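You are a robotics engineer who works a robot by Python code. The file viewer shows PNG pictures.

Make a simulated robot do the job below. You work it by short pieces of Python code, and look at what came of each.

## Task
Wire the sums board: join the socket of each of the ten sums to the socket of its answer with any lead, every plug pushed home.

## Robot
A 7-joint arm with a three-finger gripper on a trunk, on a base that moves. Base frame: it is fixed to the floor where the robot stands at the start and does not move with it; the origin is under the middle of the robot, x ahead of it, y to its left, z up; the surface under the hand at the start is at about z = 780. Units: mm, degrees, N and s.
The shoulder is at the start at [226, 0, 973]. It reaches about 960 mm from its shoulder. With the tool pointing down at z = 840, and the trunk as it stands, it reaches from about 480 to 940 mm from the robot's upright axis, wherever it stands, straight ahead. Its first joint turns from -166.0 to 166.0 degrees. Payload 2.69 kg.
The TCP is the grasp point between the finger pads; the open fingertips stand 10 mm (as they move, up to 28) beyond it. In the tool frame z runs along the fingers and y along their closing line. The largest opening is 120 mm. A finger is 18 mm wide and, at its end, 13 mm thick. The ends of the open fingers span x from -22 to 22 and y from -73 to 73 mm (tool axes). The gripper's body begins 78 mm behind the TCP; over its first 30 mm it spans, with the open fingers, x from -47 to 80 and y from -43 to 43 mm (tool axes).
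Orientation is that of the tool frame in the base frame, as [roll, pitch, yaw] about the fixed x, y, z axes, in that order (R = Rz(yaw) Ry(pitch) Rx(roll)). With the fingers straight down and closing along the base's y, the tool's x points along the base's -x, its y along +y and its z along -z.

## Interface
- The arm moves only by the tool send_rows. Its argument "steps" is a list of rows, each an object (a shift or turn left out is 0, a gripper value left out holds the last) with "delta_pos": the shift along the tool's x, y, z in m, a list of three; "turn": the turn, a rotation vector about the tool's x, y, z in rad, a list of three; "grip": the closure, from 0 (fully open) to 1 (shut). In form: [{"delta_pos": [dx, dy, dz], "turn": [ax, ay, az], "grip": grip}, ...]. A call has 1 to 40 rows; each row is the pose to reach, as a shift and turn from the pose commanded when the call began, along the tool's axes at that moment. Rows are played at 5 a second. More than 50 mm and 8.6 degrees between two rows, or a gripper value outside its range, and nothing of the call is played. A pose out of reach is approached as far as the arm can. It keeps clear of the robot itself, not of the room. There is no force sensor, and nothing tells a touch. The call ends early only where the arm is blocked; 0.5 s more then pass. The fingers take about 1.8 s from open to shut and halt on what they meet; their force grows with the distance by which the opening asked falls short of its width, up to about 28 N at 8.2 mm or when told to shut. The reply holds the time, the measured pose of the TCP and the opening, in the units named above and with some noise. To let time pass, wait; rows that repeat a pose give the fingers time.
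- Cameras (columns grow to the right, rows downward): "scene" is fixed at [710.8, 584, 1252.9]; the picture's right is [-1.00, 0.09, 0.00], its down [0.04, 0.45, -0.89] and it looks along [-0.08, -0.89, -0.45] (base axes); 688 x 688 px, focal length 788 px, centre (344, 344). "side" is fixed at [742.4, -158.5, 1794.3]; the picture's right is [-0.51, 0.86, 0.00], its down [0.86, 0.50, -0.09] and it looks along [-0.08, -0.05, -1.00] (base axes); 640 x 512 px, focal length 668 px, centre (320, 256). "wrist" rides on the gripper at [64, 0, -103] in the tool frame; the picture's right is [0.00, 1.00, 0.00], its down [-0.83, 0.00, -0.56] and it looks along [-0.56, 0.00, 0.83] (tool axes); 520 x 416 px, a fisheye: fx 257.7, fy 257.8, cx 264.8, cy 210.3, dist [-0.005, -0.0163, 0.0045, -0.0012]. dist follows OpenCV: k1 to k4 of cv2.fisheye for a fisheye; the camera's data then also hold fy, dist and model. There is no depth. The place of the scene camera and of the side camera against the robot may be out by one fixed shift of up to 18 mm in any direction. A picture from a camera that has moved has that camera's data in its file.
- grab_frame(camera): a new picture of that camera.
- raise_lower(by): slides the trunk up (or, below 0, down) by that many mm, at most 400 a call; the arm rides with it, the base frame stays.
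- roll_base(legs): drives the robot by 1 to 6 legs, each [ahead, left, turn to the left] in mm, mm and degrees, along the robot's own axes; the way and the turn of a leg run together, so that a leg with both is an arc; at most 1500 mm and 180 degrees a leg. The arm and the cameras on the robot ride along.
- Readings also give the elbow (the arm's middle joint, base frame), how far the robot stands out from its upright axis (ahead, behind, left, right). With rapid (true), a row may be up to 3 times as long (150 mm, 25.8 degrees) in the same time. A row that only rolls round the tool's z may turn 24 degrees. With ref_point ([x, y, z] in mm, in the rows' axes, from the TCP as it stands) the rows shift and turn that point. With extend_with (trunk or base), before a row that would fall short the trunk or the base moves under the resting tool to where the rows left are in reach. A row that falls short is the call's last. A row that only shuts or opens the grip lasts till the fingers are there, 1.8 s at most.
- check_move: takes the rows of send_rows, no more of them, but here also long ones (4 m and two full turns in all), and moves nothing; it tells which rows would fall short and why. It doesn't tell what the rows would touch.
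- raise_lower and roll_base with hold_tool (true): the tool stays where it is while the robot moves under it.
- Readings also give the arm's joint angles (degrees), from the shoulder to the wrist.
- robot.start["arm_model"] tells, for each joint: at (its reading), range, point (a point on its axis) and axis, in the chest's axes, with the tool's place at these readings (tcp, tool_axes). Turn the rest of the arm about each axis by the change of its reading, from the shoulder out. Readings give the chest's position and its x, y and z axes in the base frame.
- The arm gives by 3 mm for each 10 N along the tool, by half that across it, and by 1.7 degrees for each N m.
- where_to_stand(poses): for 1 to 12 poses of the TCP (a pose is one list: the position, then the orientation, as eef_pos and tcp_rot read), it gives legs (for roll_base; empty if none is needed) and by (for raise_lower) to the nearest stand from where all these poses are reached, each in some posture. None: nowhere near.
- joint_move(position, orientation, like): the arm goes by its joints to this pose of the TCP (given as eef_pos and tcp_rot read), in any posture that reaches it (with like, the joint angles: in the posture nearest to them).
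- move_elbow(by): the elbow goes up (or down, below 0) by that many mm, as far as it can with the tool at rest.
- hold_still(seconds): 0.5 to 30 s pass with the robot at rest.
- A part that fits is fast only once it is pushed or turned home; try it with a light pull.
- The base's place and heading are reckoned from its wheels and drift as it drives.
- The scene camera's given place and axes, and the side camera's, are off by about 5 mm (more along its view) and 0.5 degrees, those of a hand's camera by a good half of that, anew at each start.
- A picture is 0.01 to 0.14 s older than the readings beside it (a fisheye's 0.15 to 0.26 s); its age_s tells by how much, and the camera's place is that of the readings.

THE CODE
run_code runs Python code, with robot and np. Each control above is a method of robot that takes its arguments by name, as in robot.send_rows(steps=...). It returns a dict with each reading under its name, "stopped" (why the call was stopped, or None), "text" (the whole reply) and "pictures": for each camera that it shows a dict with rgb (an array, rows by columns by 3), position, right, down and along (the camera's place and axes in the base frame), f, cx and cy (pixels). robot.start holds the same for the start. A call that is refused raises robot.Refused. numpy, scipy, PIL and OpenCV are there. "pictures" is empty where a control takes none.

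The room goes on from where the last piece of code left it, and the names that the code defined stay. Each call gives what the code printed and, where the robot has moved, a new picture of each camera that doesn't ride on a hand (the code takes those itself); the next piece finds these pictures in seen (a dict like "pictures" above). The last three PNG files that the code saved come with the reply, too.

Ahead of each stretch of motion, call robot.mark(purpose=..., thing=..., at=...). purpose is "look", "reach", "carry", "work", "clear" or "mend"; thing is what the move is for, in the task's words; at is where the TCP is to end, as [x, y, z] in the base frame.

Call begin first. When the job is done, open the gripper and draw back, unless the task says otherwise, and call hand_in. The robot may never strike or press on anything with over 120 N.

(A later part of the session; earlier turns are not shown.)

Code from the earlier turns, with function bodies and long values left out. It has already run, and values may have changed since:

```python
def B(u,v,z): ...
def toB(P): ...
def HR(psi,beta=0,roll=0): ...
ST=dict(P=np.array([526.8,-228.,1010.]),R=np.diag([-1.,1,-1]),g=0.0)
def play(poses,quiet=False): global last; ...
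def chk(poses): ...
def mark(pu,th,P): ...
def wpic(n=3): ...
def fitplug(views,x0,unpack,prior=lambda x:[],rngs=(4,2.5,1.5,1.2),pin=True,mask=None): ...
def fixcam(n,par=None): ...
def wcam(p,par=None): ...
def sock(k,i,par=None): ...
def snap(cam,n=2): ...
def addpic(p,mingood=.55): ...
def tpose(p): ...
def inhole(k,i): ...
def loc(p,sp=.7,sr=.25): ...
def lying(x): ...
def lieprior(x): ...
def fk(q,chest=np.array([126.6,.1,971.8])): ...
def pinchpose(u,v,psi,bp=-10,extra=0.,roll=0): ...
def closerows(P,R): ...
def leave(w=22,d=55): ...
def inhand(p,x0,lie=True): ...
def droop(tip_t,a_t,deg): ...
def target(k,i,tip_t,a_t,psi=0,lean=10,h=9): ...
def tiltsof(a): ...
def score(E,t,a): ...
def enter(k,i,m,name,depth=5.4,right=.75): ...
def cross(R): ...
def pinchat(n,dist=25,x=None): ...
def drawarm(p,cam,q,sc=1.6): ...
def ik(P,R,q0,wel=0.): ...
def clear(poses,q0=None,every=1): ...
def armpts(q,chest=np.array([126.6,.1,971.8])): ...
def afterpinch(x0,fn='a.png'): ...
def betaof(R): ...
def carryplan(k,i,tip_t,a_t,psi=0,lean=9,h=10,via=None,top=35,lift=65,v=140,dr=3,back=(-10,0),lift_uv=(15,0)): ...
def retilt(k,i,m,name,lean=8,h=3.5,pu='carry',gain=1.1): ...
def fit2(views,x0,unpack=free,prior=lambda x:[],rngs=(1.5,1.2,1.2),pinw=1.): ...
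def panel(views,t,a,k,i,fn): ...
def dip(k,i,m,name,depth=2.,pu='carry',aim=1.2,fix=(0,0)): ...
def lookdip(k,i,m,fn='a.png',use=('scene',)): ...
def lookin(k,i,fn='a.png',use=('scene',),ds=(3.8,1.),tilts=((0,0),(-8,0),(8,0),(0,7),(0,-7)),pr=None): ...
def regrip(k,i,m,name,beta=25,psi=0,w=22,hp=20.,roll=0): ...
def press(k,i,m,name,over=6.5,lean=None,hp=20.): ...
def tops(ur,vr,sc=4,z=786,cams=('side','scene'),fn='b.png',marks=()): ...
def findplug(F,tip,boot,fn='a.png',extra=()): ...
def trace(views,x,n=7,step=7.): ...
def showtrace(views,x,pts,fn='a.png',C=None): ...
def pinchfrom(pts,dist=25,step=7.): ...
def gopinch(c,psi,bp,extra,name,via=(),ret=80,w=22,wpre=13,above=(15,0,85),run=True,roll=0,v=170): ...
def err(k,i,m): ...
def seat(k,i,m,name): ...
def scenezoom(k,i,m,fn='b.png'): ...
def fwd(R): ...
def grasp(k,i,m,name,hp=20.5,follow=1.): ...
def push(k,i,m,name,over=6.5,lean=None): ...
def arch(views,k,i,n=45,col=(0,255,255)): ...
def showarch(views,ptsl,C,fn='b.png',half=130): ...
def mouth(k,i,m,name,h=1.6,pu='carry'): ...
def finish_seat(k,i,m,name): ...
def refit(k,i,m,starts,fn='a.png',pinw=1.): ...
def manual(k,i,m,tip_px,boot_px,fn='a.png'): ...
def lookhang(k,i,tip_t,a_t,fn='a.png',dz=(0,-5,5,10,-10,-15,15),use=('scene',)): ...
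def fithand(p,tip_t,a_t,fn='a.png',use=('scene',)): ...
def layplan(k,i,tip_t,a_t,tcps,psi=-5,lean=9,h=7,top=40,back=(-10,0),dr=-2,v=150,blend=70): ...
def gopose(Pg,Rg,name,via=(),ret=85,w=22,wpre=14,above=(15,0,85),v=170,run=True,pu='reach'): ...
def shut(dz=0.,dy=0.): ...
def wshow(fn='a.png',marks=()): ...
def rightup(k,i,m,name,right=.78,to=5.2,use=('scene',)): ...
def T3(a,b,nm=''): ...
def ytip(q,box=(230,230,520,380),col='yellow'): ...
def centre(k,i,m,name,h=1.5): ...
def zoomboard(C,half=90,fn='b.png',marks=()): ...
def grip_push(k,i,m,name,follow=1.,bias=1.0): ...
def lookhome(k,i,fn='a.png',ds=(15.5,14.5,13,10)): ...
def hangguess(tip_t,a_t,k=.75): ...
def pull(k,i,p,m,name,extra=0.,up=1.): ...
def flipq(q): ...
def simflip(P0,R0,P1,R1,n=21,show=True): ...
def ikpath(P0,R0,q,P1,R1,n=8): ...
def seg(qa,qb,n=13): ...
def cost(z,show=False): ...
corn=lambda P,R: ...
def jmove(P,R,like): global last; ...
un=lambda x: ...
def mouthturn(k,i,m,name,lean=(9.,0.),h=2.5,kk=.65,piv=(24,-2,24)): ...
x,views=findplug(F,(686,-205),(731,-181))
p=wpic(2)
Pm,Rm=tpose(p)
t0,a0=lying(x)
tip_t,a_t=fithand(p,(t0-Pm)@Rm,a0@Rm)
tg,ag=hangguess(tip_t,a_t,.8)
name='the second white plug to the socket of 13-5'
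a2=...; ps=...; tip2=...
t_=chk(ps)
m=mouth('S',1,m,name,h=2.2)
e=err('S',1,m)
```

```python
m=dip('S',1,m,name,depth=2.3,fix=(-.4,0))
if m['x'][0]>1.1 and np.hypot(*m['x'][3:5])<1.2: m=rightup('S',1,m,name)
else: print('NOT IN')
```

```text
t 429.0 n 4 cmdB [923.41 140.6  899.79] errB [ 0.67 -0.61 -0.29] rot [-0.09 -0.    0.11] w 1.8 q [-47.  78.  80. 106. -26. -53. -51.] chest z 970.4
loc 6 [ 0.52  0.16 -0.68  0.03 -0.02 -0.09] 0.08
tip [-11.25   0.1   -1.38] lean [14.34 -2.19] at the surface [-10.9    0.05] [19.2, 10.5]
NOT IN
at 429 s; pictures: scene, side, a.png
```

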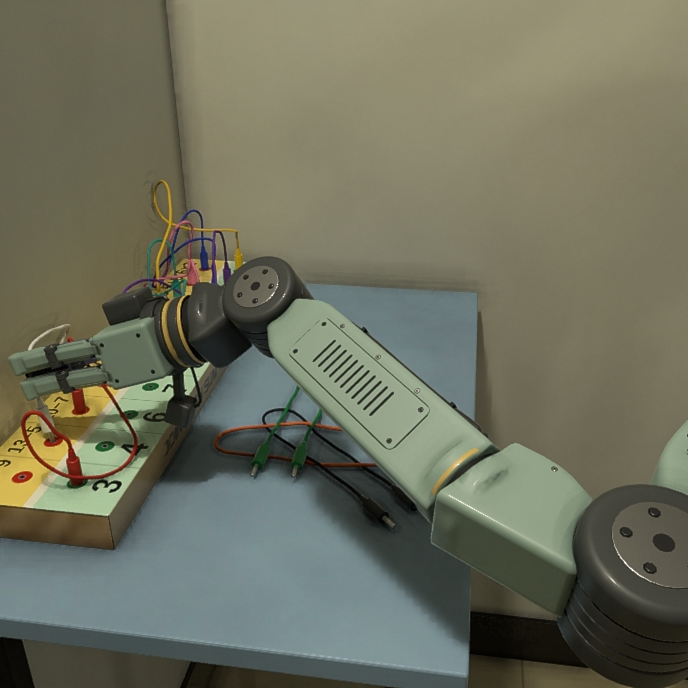

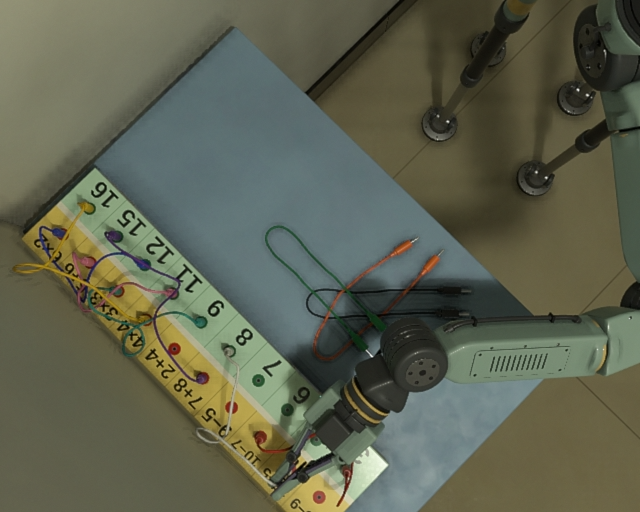

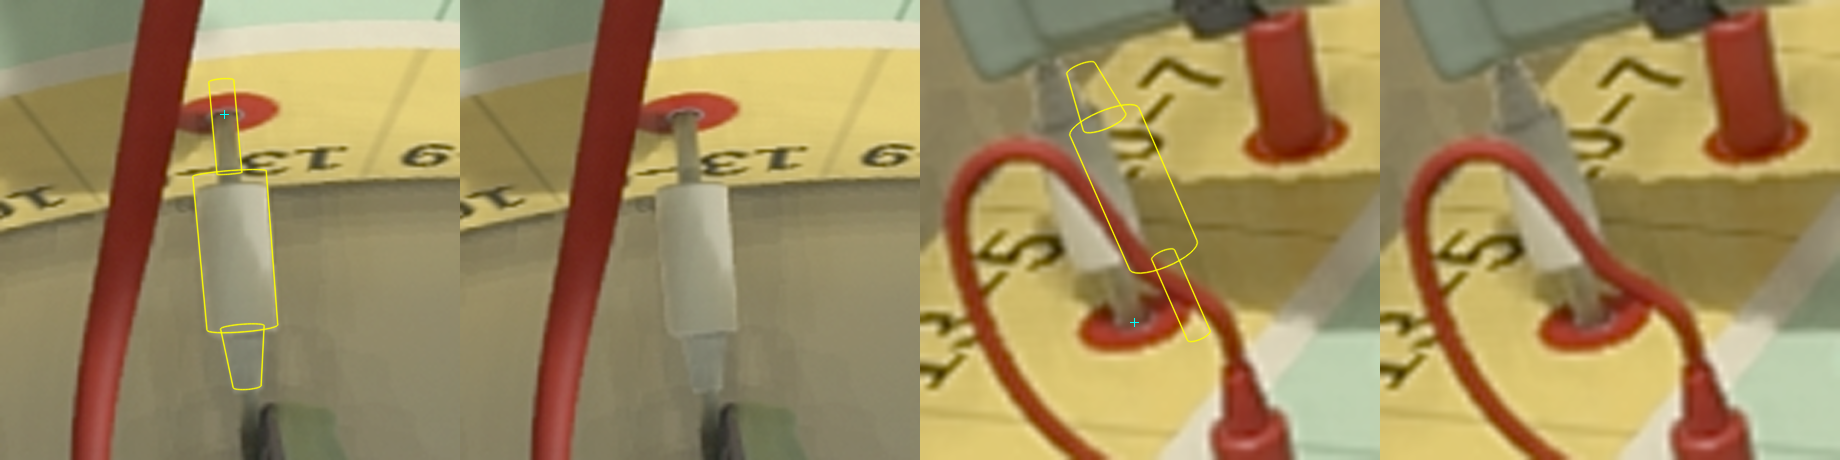

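```python
m=refit('S',1,m,[[0,0,-2,10,-2],[0,0,-1.5,9,-2],[.3,0,-2.3,10,-2]],pinw=0.)
def asdip(k,i,m):
    t,a=m['t'],m['a']; s0=(sock(k,i)[2]-t[2])/a[2]; cr=toB(t+a*max(s0,0)-sock(k,i)); m['x']=np.r_[s0,tiltsof(a),cr[:2]]; print(m['x']); return m
m=asdip('S',1,m)
```

```text
[0, 0, -2, 10, -2] -> [ 1.36 -0.01 -2.22] [ 6.02 -2.17] [19.2, 21.1]
[0, 0, -1.5, 9, -2] -> [ 0.32 -0.03 -2.15] [ 8.13 -2.13] [19.3, 23.5]
[0.3, 0, -2.3, 10, -2] -> [ 1.38 -0.01 -2.23] [ 5.98 -2.18] [19.1, 20.9]
best [ 0.32 -0.03 -2.15] [ 8.13 -2.13] [19.3, 23.5] [ 0.41  0.04 -0.    0.23 -0.64  0.  ] in tool [74.11 -5.79 31.61] [-0.98  0.08 -0.18]
[ 2.17  8.13 -2.13  0.63 -0.11]
at 429 s; pictures: a.png
```

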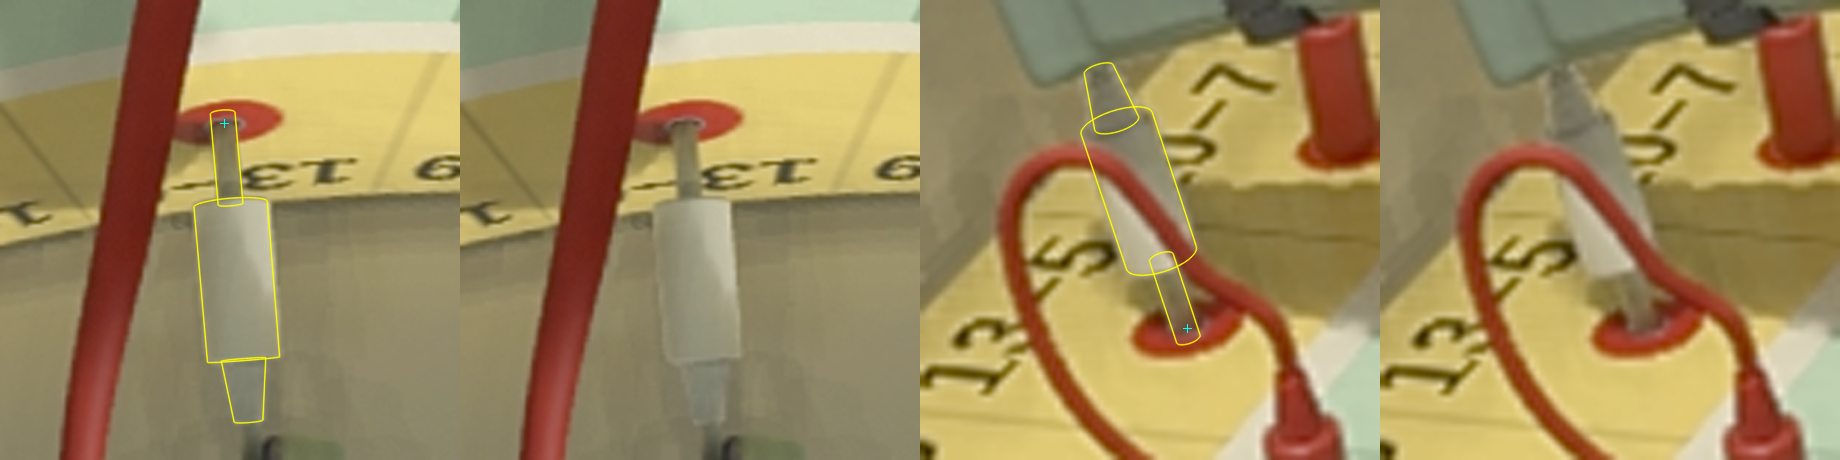

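```python
m=rightup('S',1,m,name,use=()); scenezoom('S',1,m)
```

```text
t 430.0 n 3 cmdB [918.23 141.95 897.12] errB [-0.12 -1.23  2.38] rot [-0.05  0.09 -0.19] w 1.8 q [-48.  78.  80. 107. -26. -54. -51.] chest z 970.4
loc 6 [ 0.73 -0.07 -0.74 -0.02 -0.08  0.01] 0.12
in hole: depth,tilts,offset [ 3.6  -8.29 -1.61 -0.01  0.01] [20.7]
hole in tool [68.9  -5.4  34.97] hand-cmd [ 0.8  -0.84  0.05]
at 430 s; pictures: scene, side, a.png, b.png
```

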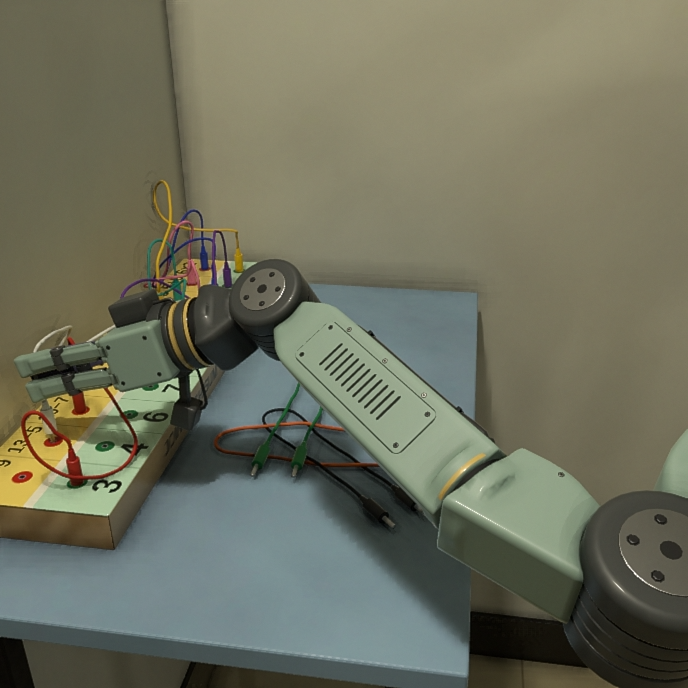

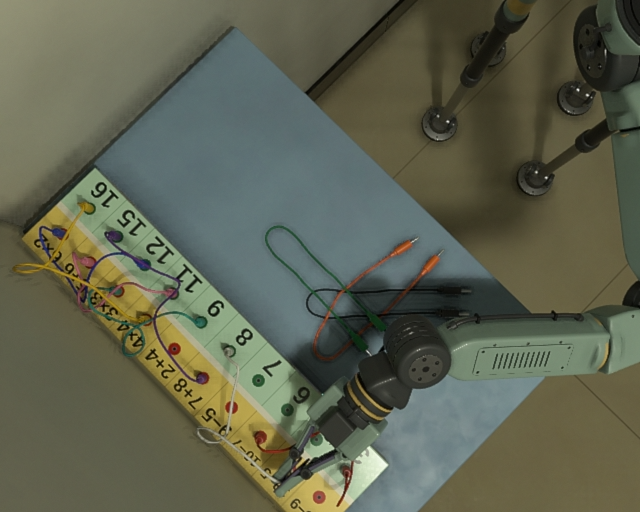

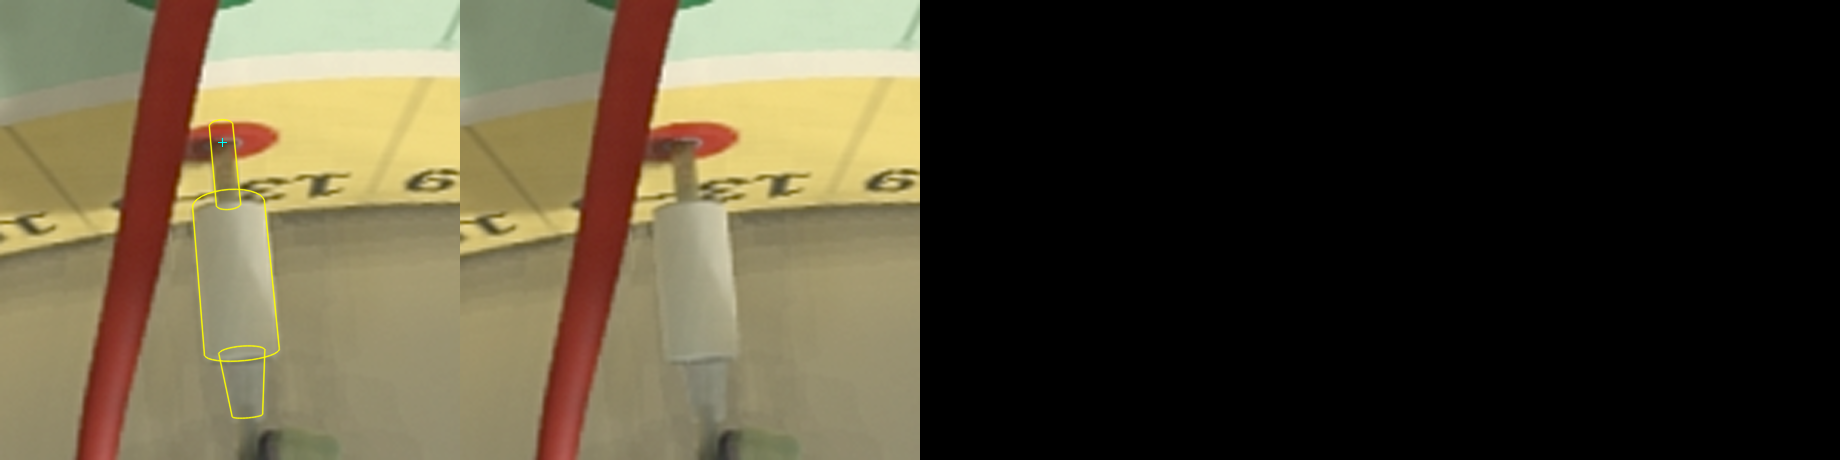

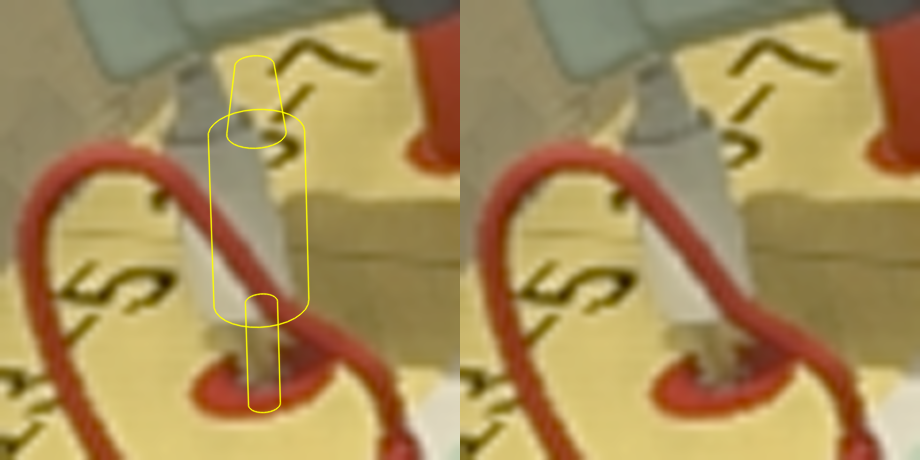

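```python
views=[m['views'][0],(fixcam('scene'),snap('scene',4))]
x2,sc_,nu=fit2(views,[3.3,1,-1.6,0,0],inhole('S',1),prior=lambda x:[x[3]/.3,x[4]/.3],pinw=0.); print(x2,sc_)
t,a=inhole('S',1)(x2); m=dict(m,t=t,a=a,x=x2); panel(views,t,a,'S',1,'c.png')
name='the white plug in the socket of 13-5'
if x2[0]>2.6:
    m=regrip('S',1,m,name,beta=34,psi=0,w=21); scenezoom('S',1,m)
```

```text
[ 3.47  1.56 -1.58 -0.02 -0.02] [20.9, 26.5]
every row is in reach
t 433.3 n 12 cmdB [924.39 144.86 872.11] errB [1.49 0.14 0.19] rot [-0.08 -0.1  -0.06] w 16.8 q [-35.  90.  76.  82. -70. -74. -33.] chest z 974.8
loc 9 [-0.6   1.06  0.61  0.01 -0.1  -0.04] 0.07
in hole: depth,tilts,offset [ 3.5   1.22 -2.76 -0.04  0.11] [20.9]
hole in tool [24.6  -1.01 46.6 ] hand-cmd [-0.09  0.55  0.85]
at 433 s; pictures: scene, side, c.png, a.png, b.png
```

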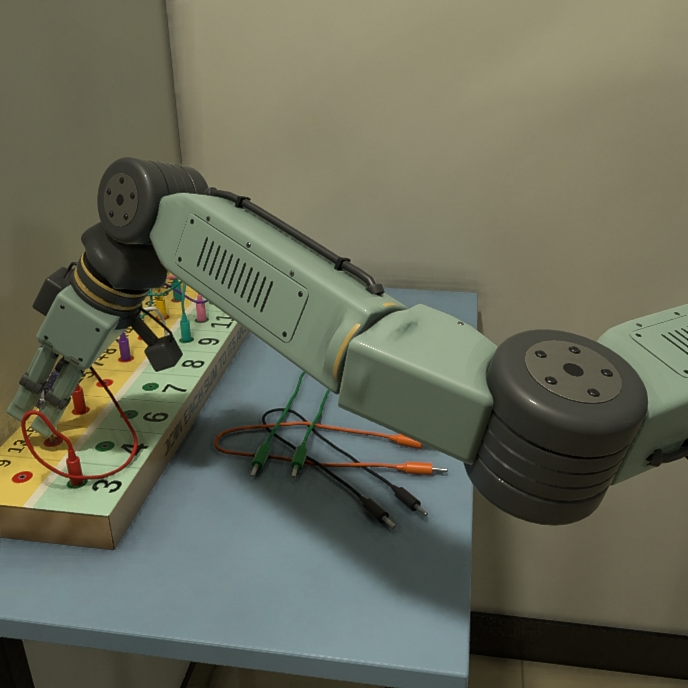

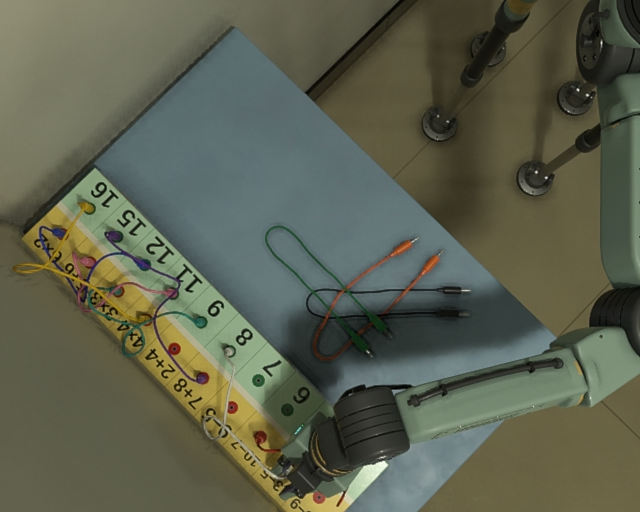

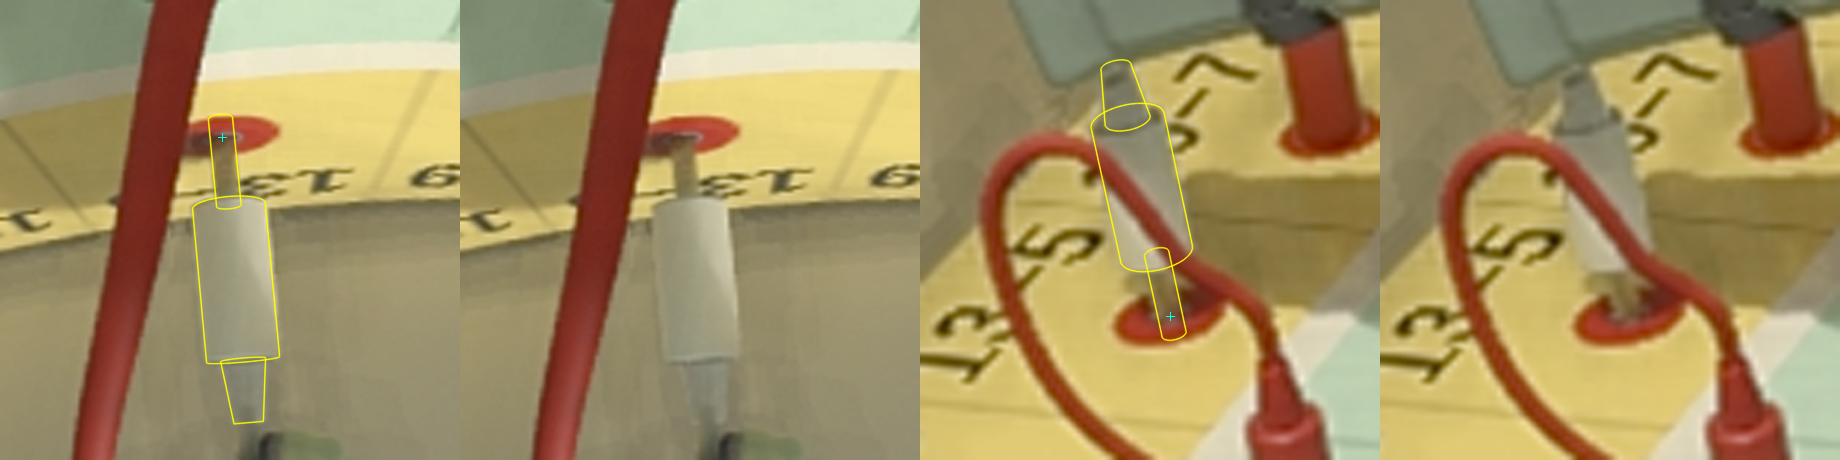

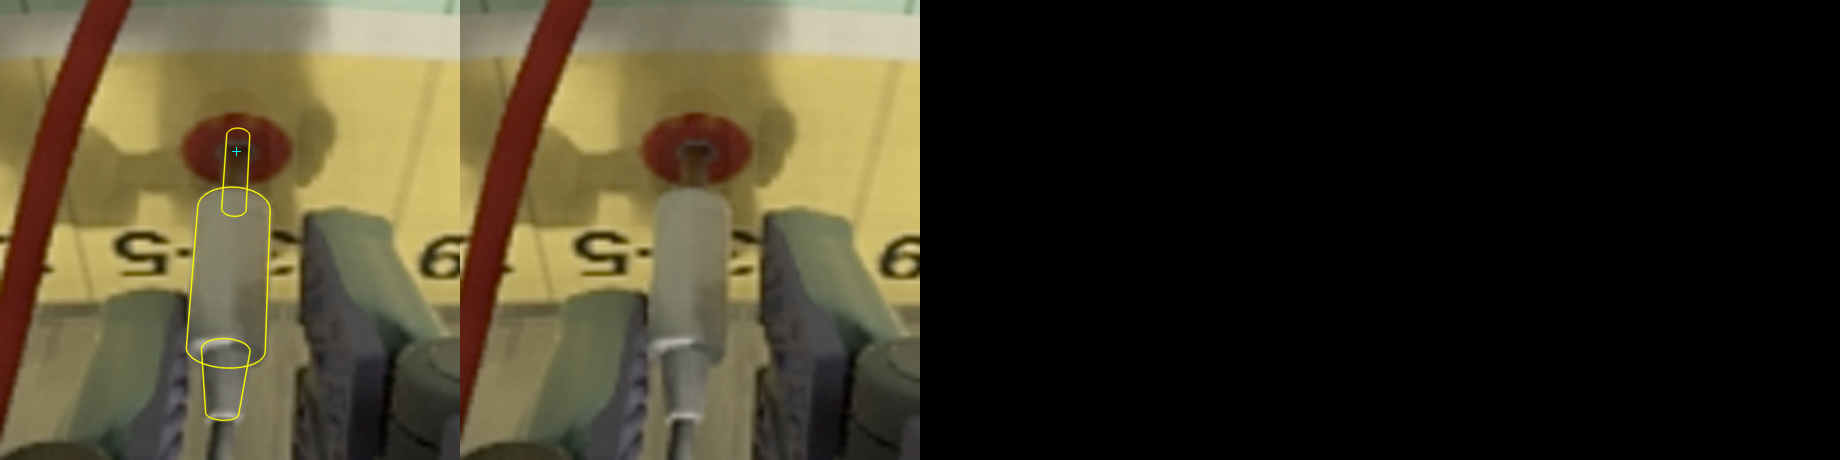

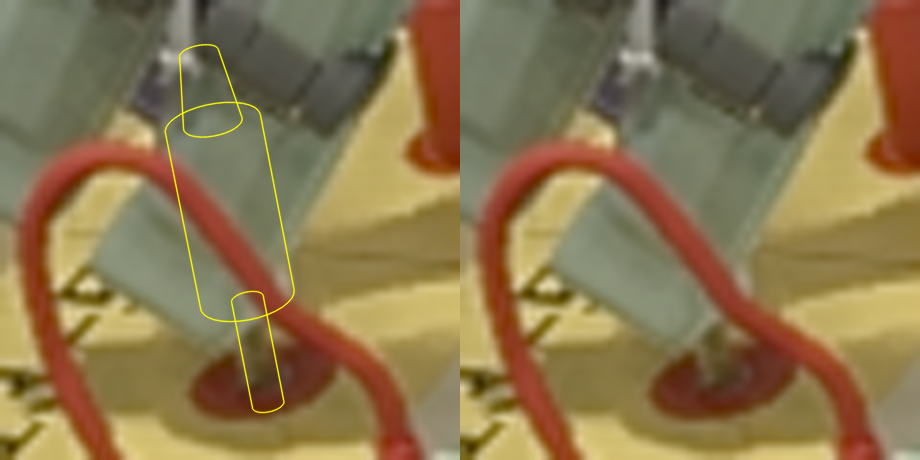

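```python
x2=m['x'].copy(); x2[1]=3.7; t,a=inhole('S',1)(x2); m=dict(m,t=t,a=a,x=x2)
m=grasp('S',1,m,name,follow=1.); scenezoom('S',1,m)
```

```text
shift [ 2.62 -1.04 -0.46]
t 434.7 n 4 cmdB [927.01 143.82 871.65] errB [0.08 1.7  0.25] rot [-0.  -0.1 -0.1] w 12.0 q [-34.  90.  77.  82. -70. -74. -33.] chest z 974.8
loc 9 [-0.3   0.57 -0.39  0.03 -0.04  0.  ] 0.08
in hole: depth,tilts,offset [ 3.49  6.06  1.16 -0.01 -0.02] [22.2]
hole in tool [25.96 -0.73 43.99] hand-cmd [-0.09  1.28 -0.1 ]
axis x at z=26,19 and body top 10.8 4.9 [ 1.8 -0.  15.3]
at 435 s; pictures: scene, side, a.png, b.png
```

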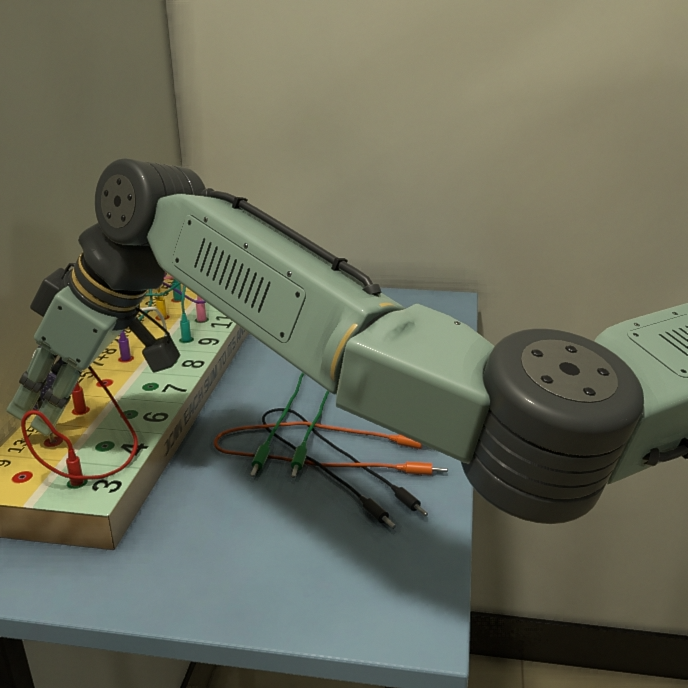

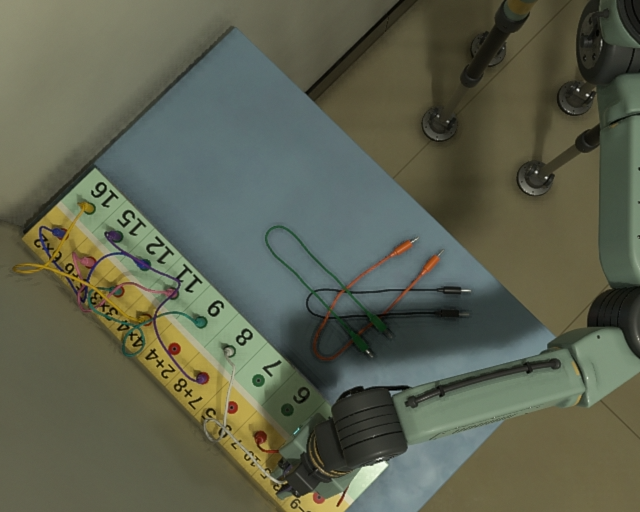

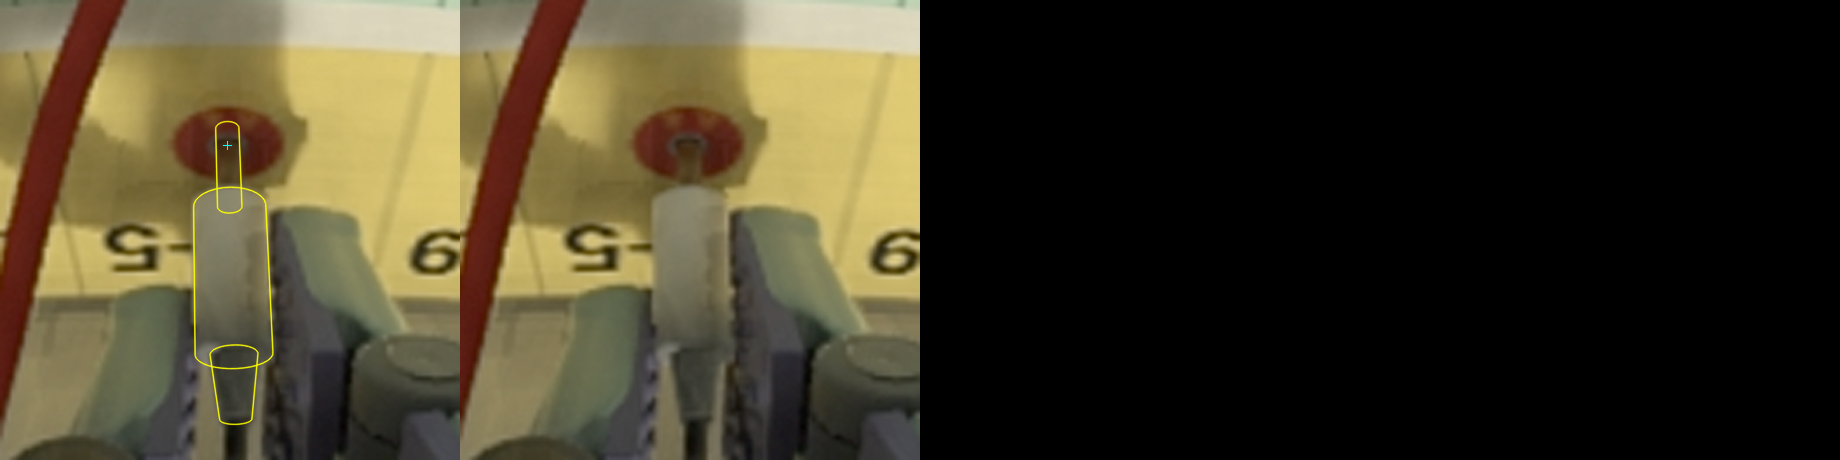

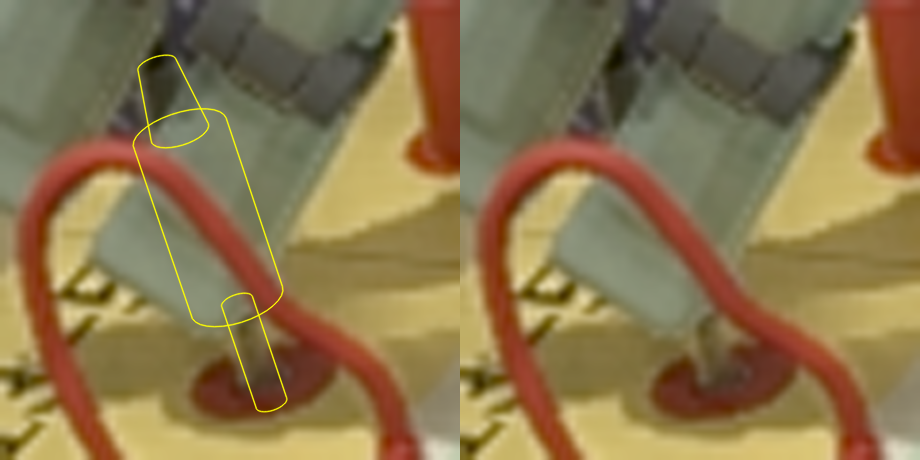

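```python
p,x=push('S',1,m,name,lean=6.3)
```

```text
lean 6.3 gap 11.7
t 436.5 n 8 cmdB [923.3  143.52 852.77] errB [0.01 1.44 5.23] rot [ 0.08 -0.1  -0.04] w 12.0 q [-38.  88.  78.  89. -63. -69. -38.] chest z 974.4
loc 8 [-0.95  1.    2.97 -0.01 -0.1   0.07] 0.07
hand vs cmd [-1.85  1.35  6.54] hole in tool [18.53 -0.59 35.09]
GAP 0.21 [0.4  0.07] 11.4
at 437 s; pictures: scene, side, a.png
```

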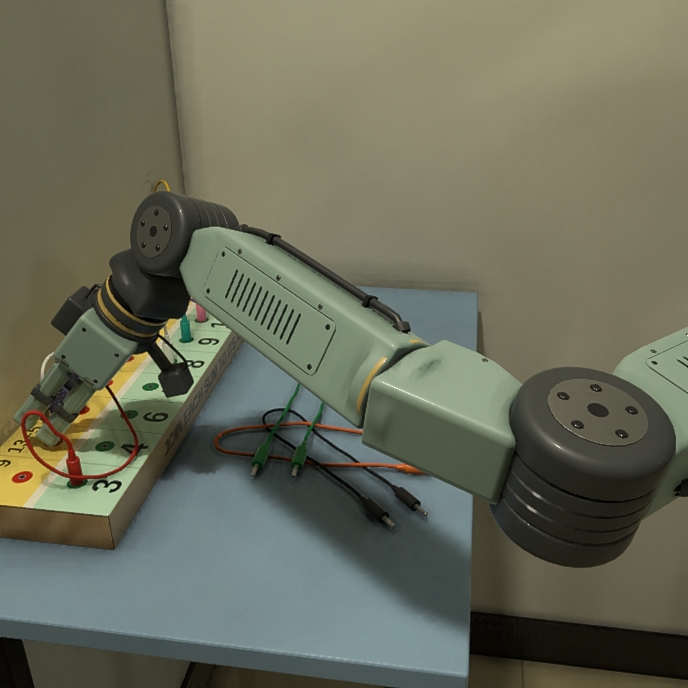

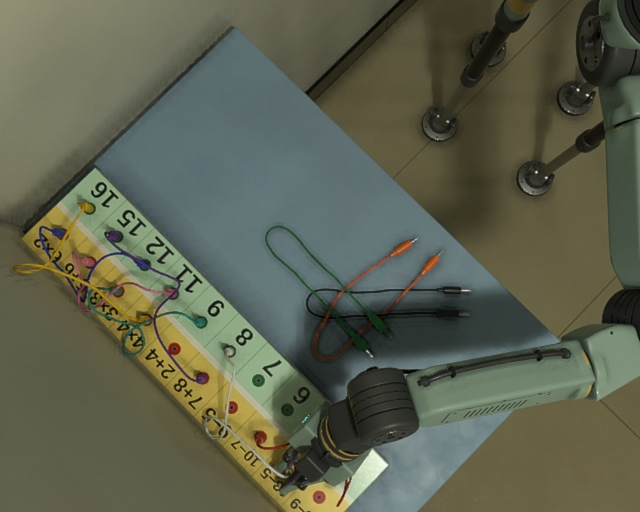

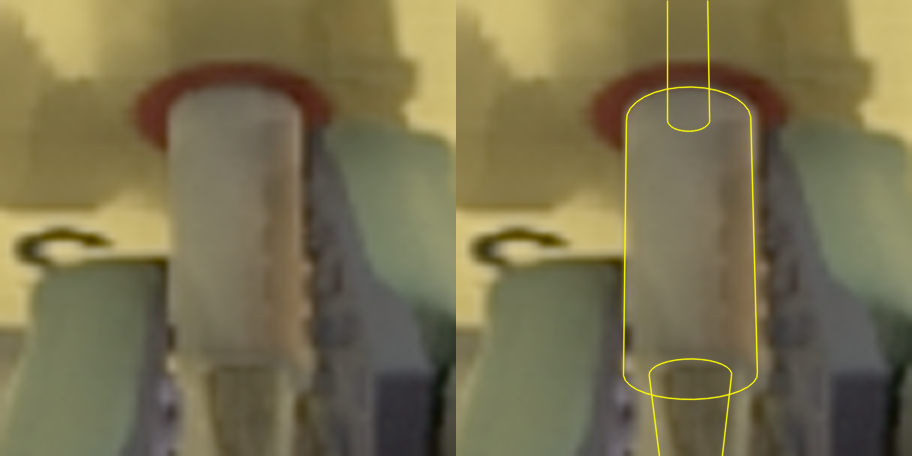

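```python
p,x=pull('S',1,p,m,name,extra=.8,up=1.3)
F=tops((640,800),(0,180),sc=5,fn='c.png')
zoomboard(sock('S',3)+B(-10,0,40),110,fn='b.png')
```

```text
t 437.6 n 5 cmdB [921.14 143.59 860.42] errB [ 2.05  1.44 -2.42] rot [ 0.08 -0.2   0.06] w 12.0 q [-38.  88.  78.  90. -63. -69. -38.] chest z 974.3
loc 8 [-0.4   0.89 -0.2   0.04 -0.28  0.05] 0.1
hand vs cmd [ 0.29  1.16 -1.41] hole in tool [18.48 -0.5  34.8 ]
GAP 0.03 [0.3  0.02] 11.5
at 438 s; pictures: scene, side, a.png, c.png, b.png
```

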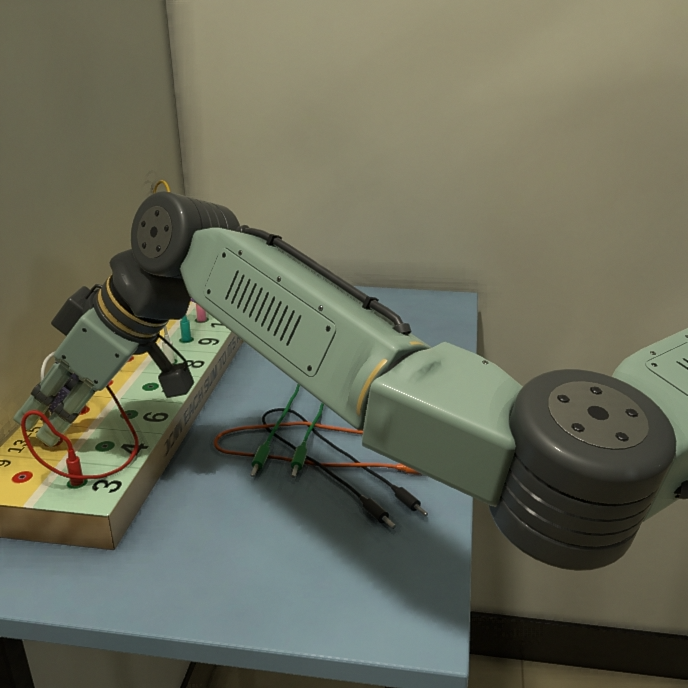

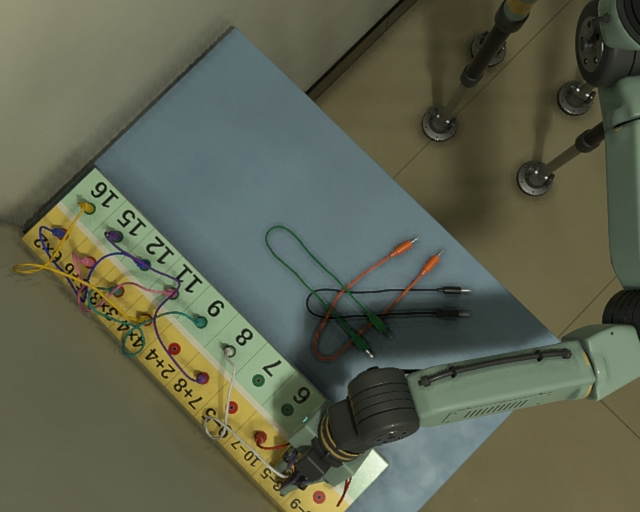

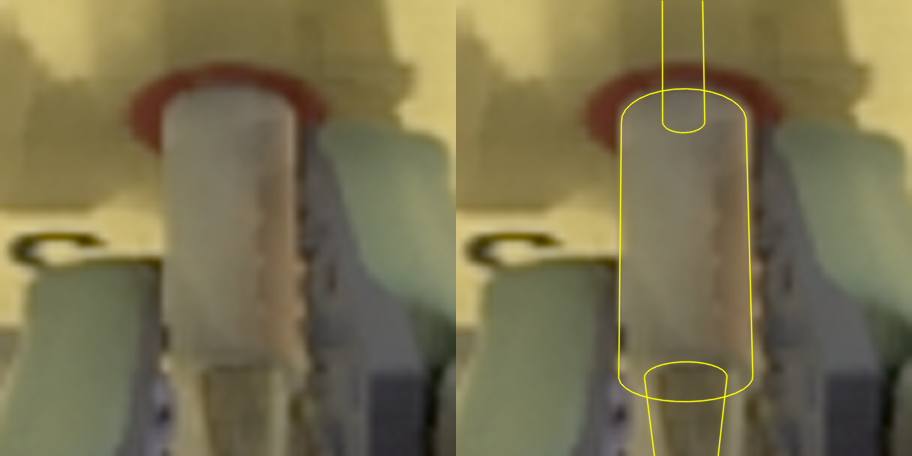

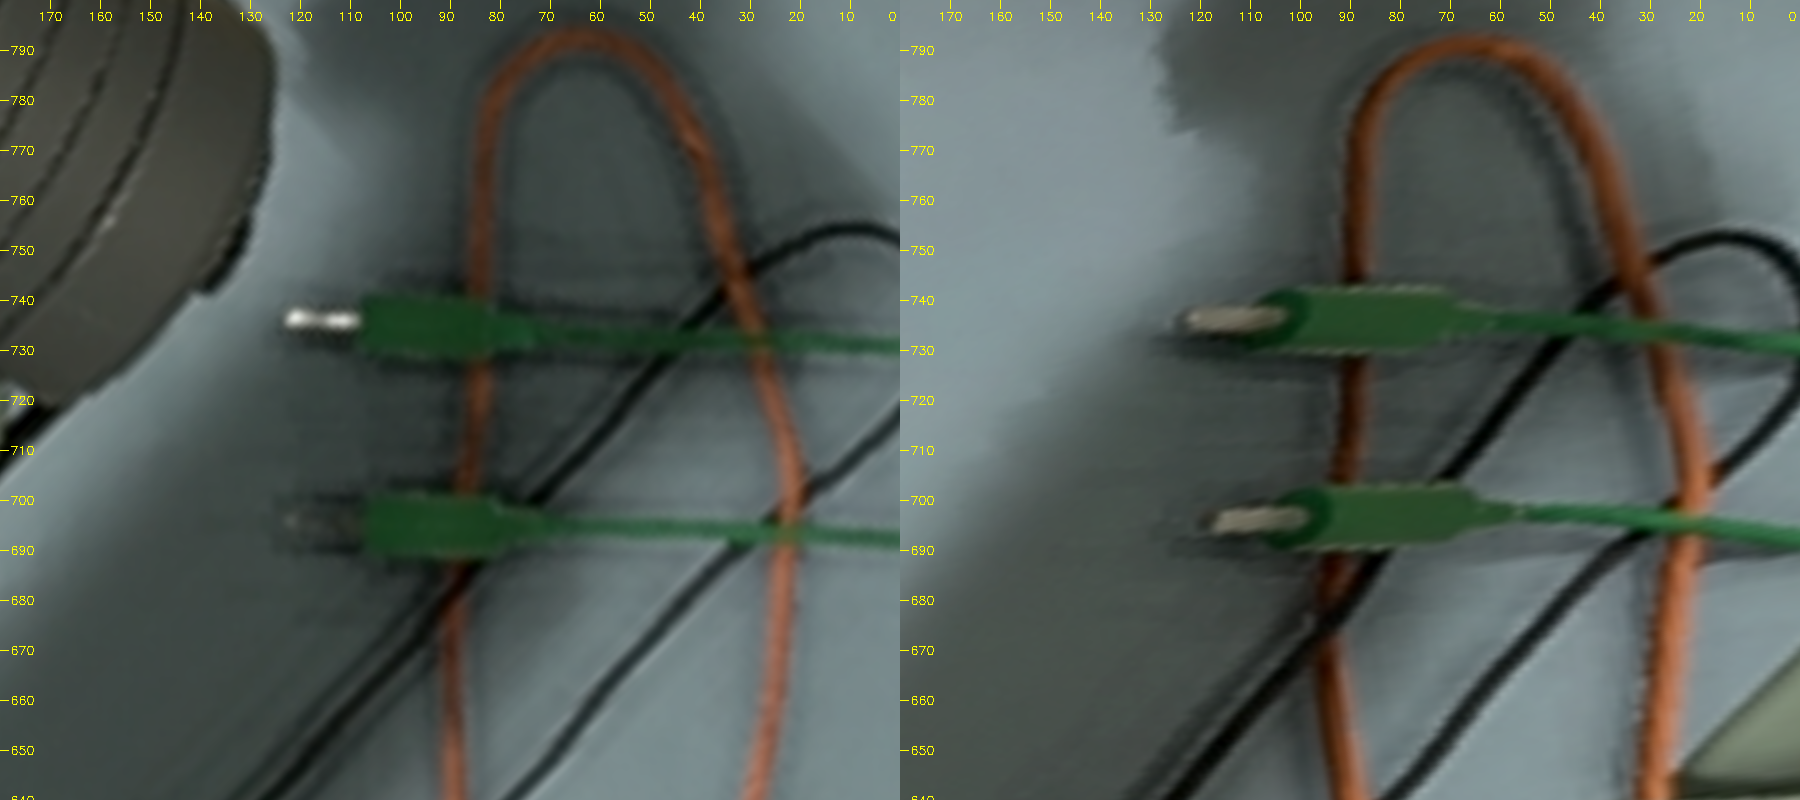

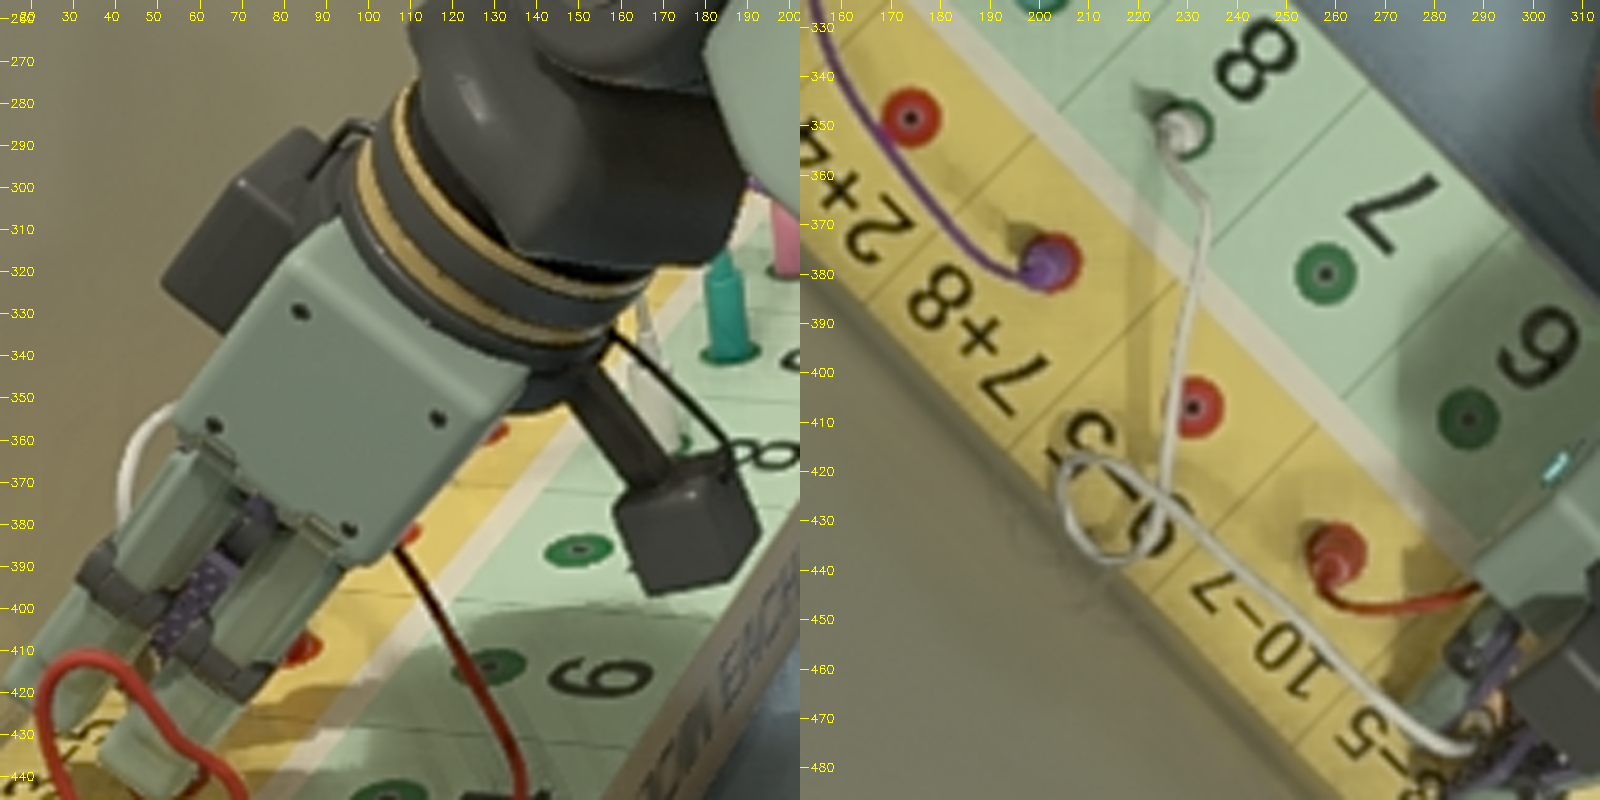

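```python
views=[(fixcam(n),q) for n,q in F.items()]
x,E,er=fitplug(views,[736,123,786,-92,6],lying,rngs=(2.5,1.5,1.2)); print(x,er,score(E,*lying(x)))
pts=trace(views,x,7); showtrace(views,x,pts); print(toB(pts)); c,psi,sl=pinchfrom(pts,24); print(c,psi,sl)
```

```text
[736.42 122.39 784.44 -93.51   7.78] 0.1302583109771604 [27.8, 21.3]
[[733.3, 72.0, 10.2], [732.9, 65.0, 11.2], [732.8, 58.0, 11.4], [732.4, 51.1, 11.0], [732.0, 44.1, 10.5], [732.2, 37.2, 9.1], [732.2, 30.3, 7.9], [732.1, 23.4, 6.8]]
[[733.33  71.95 791.34]
 [732.9   65.03 792.29]
 [732.82  58.03 792.54]
 [732.39  51.06 792.09]
 [731.96  44.09 791.65]
 [732.23  37.25 790.18]
 [732.16  30.34 789.06]
 [732.08  23.43 787.93]]
[732.21  48.07 791.9 ] -91.43292278623026 -5.261083969082269
at 438 s; pictures: a.png
```

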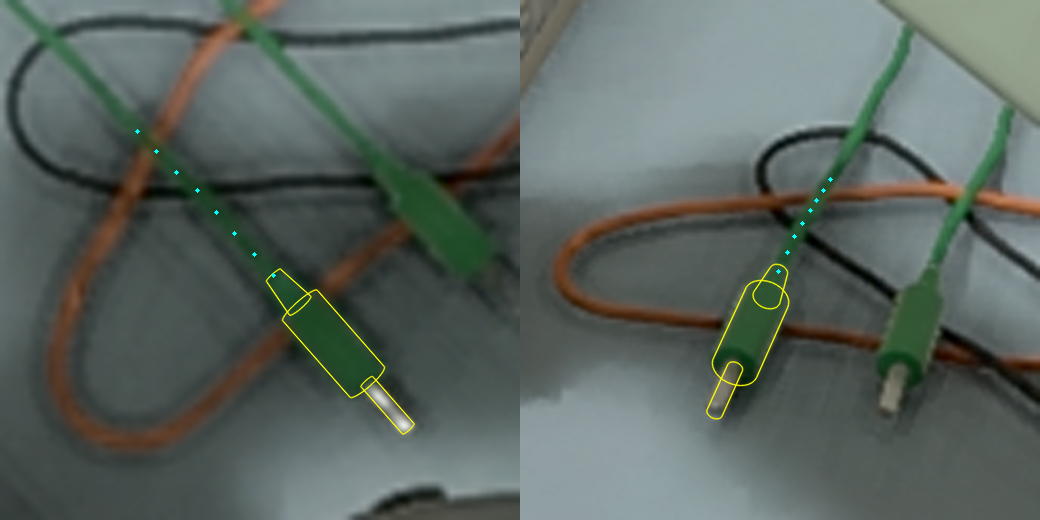

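```python
name='the green lead'
Rg=HR(-92,0); Pg=B(732.4,48.2,787.0)-Rg@[0,0,24.2]
gopose(Pg,Rg,name,via=[(800,115,955)],ret=95,wpre=16,above=(5,5,80))
p=wshow(marks=pts); addpic(p); loc(p,2.5,.4); Pm,Rm=tpose(p); print('hand-cmd',toB(Pm-ST['P'])); print(((pts-Pm)@Rm)[1:7])
zoomboard(sock('A',1)+B(10,-50,30),110,fn='b.png')
```

```text
25 every row is in reach
clearance {'side': (396, 'wrist'), 'back': (25, 'hand'), 'table': (4, 'hand')} q end [-34.  92.  80. 100. -93. -99.  41.] ik err 0.0
t 443.7 n 25 cmdB [732.4  48.2 811.2] errB [1.28 1.24 1.1 ] rot [ 0.19 -0.31  0.4 ] w 15.9 q [-34.  92.  81.  99. -94. -98.  41.] chest z 972.6
loc 3 [3.09 1.77 1.77 0.02 0.01 0.02] 0.01
hand-cmd [3.53 3.04 2.73]
[[ 13.64  -3.49  21.66]
 [  6.65  -3.37  21.4 ]
 [ -0.33  -3.59  21.83]
 [ -7.32  -3.82  22.25]
 [-14.15  -3.36  23.71]
 [-21.06  -3.24  24.82]]
at 444 s; pictures: scene, side, a.png, b.png
```

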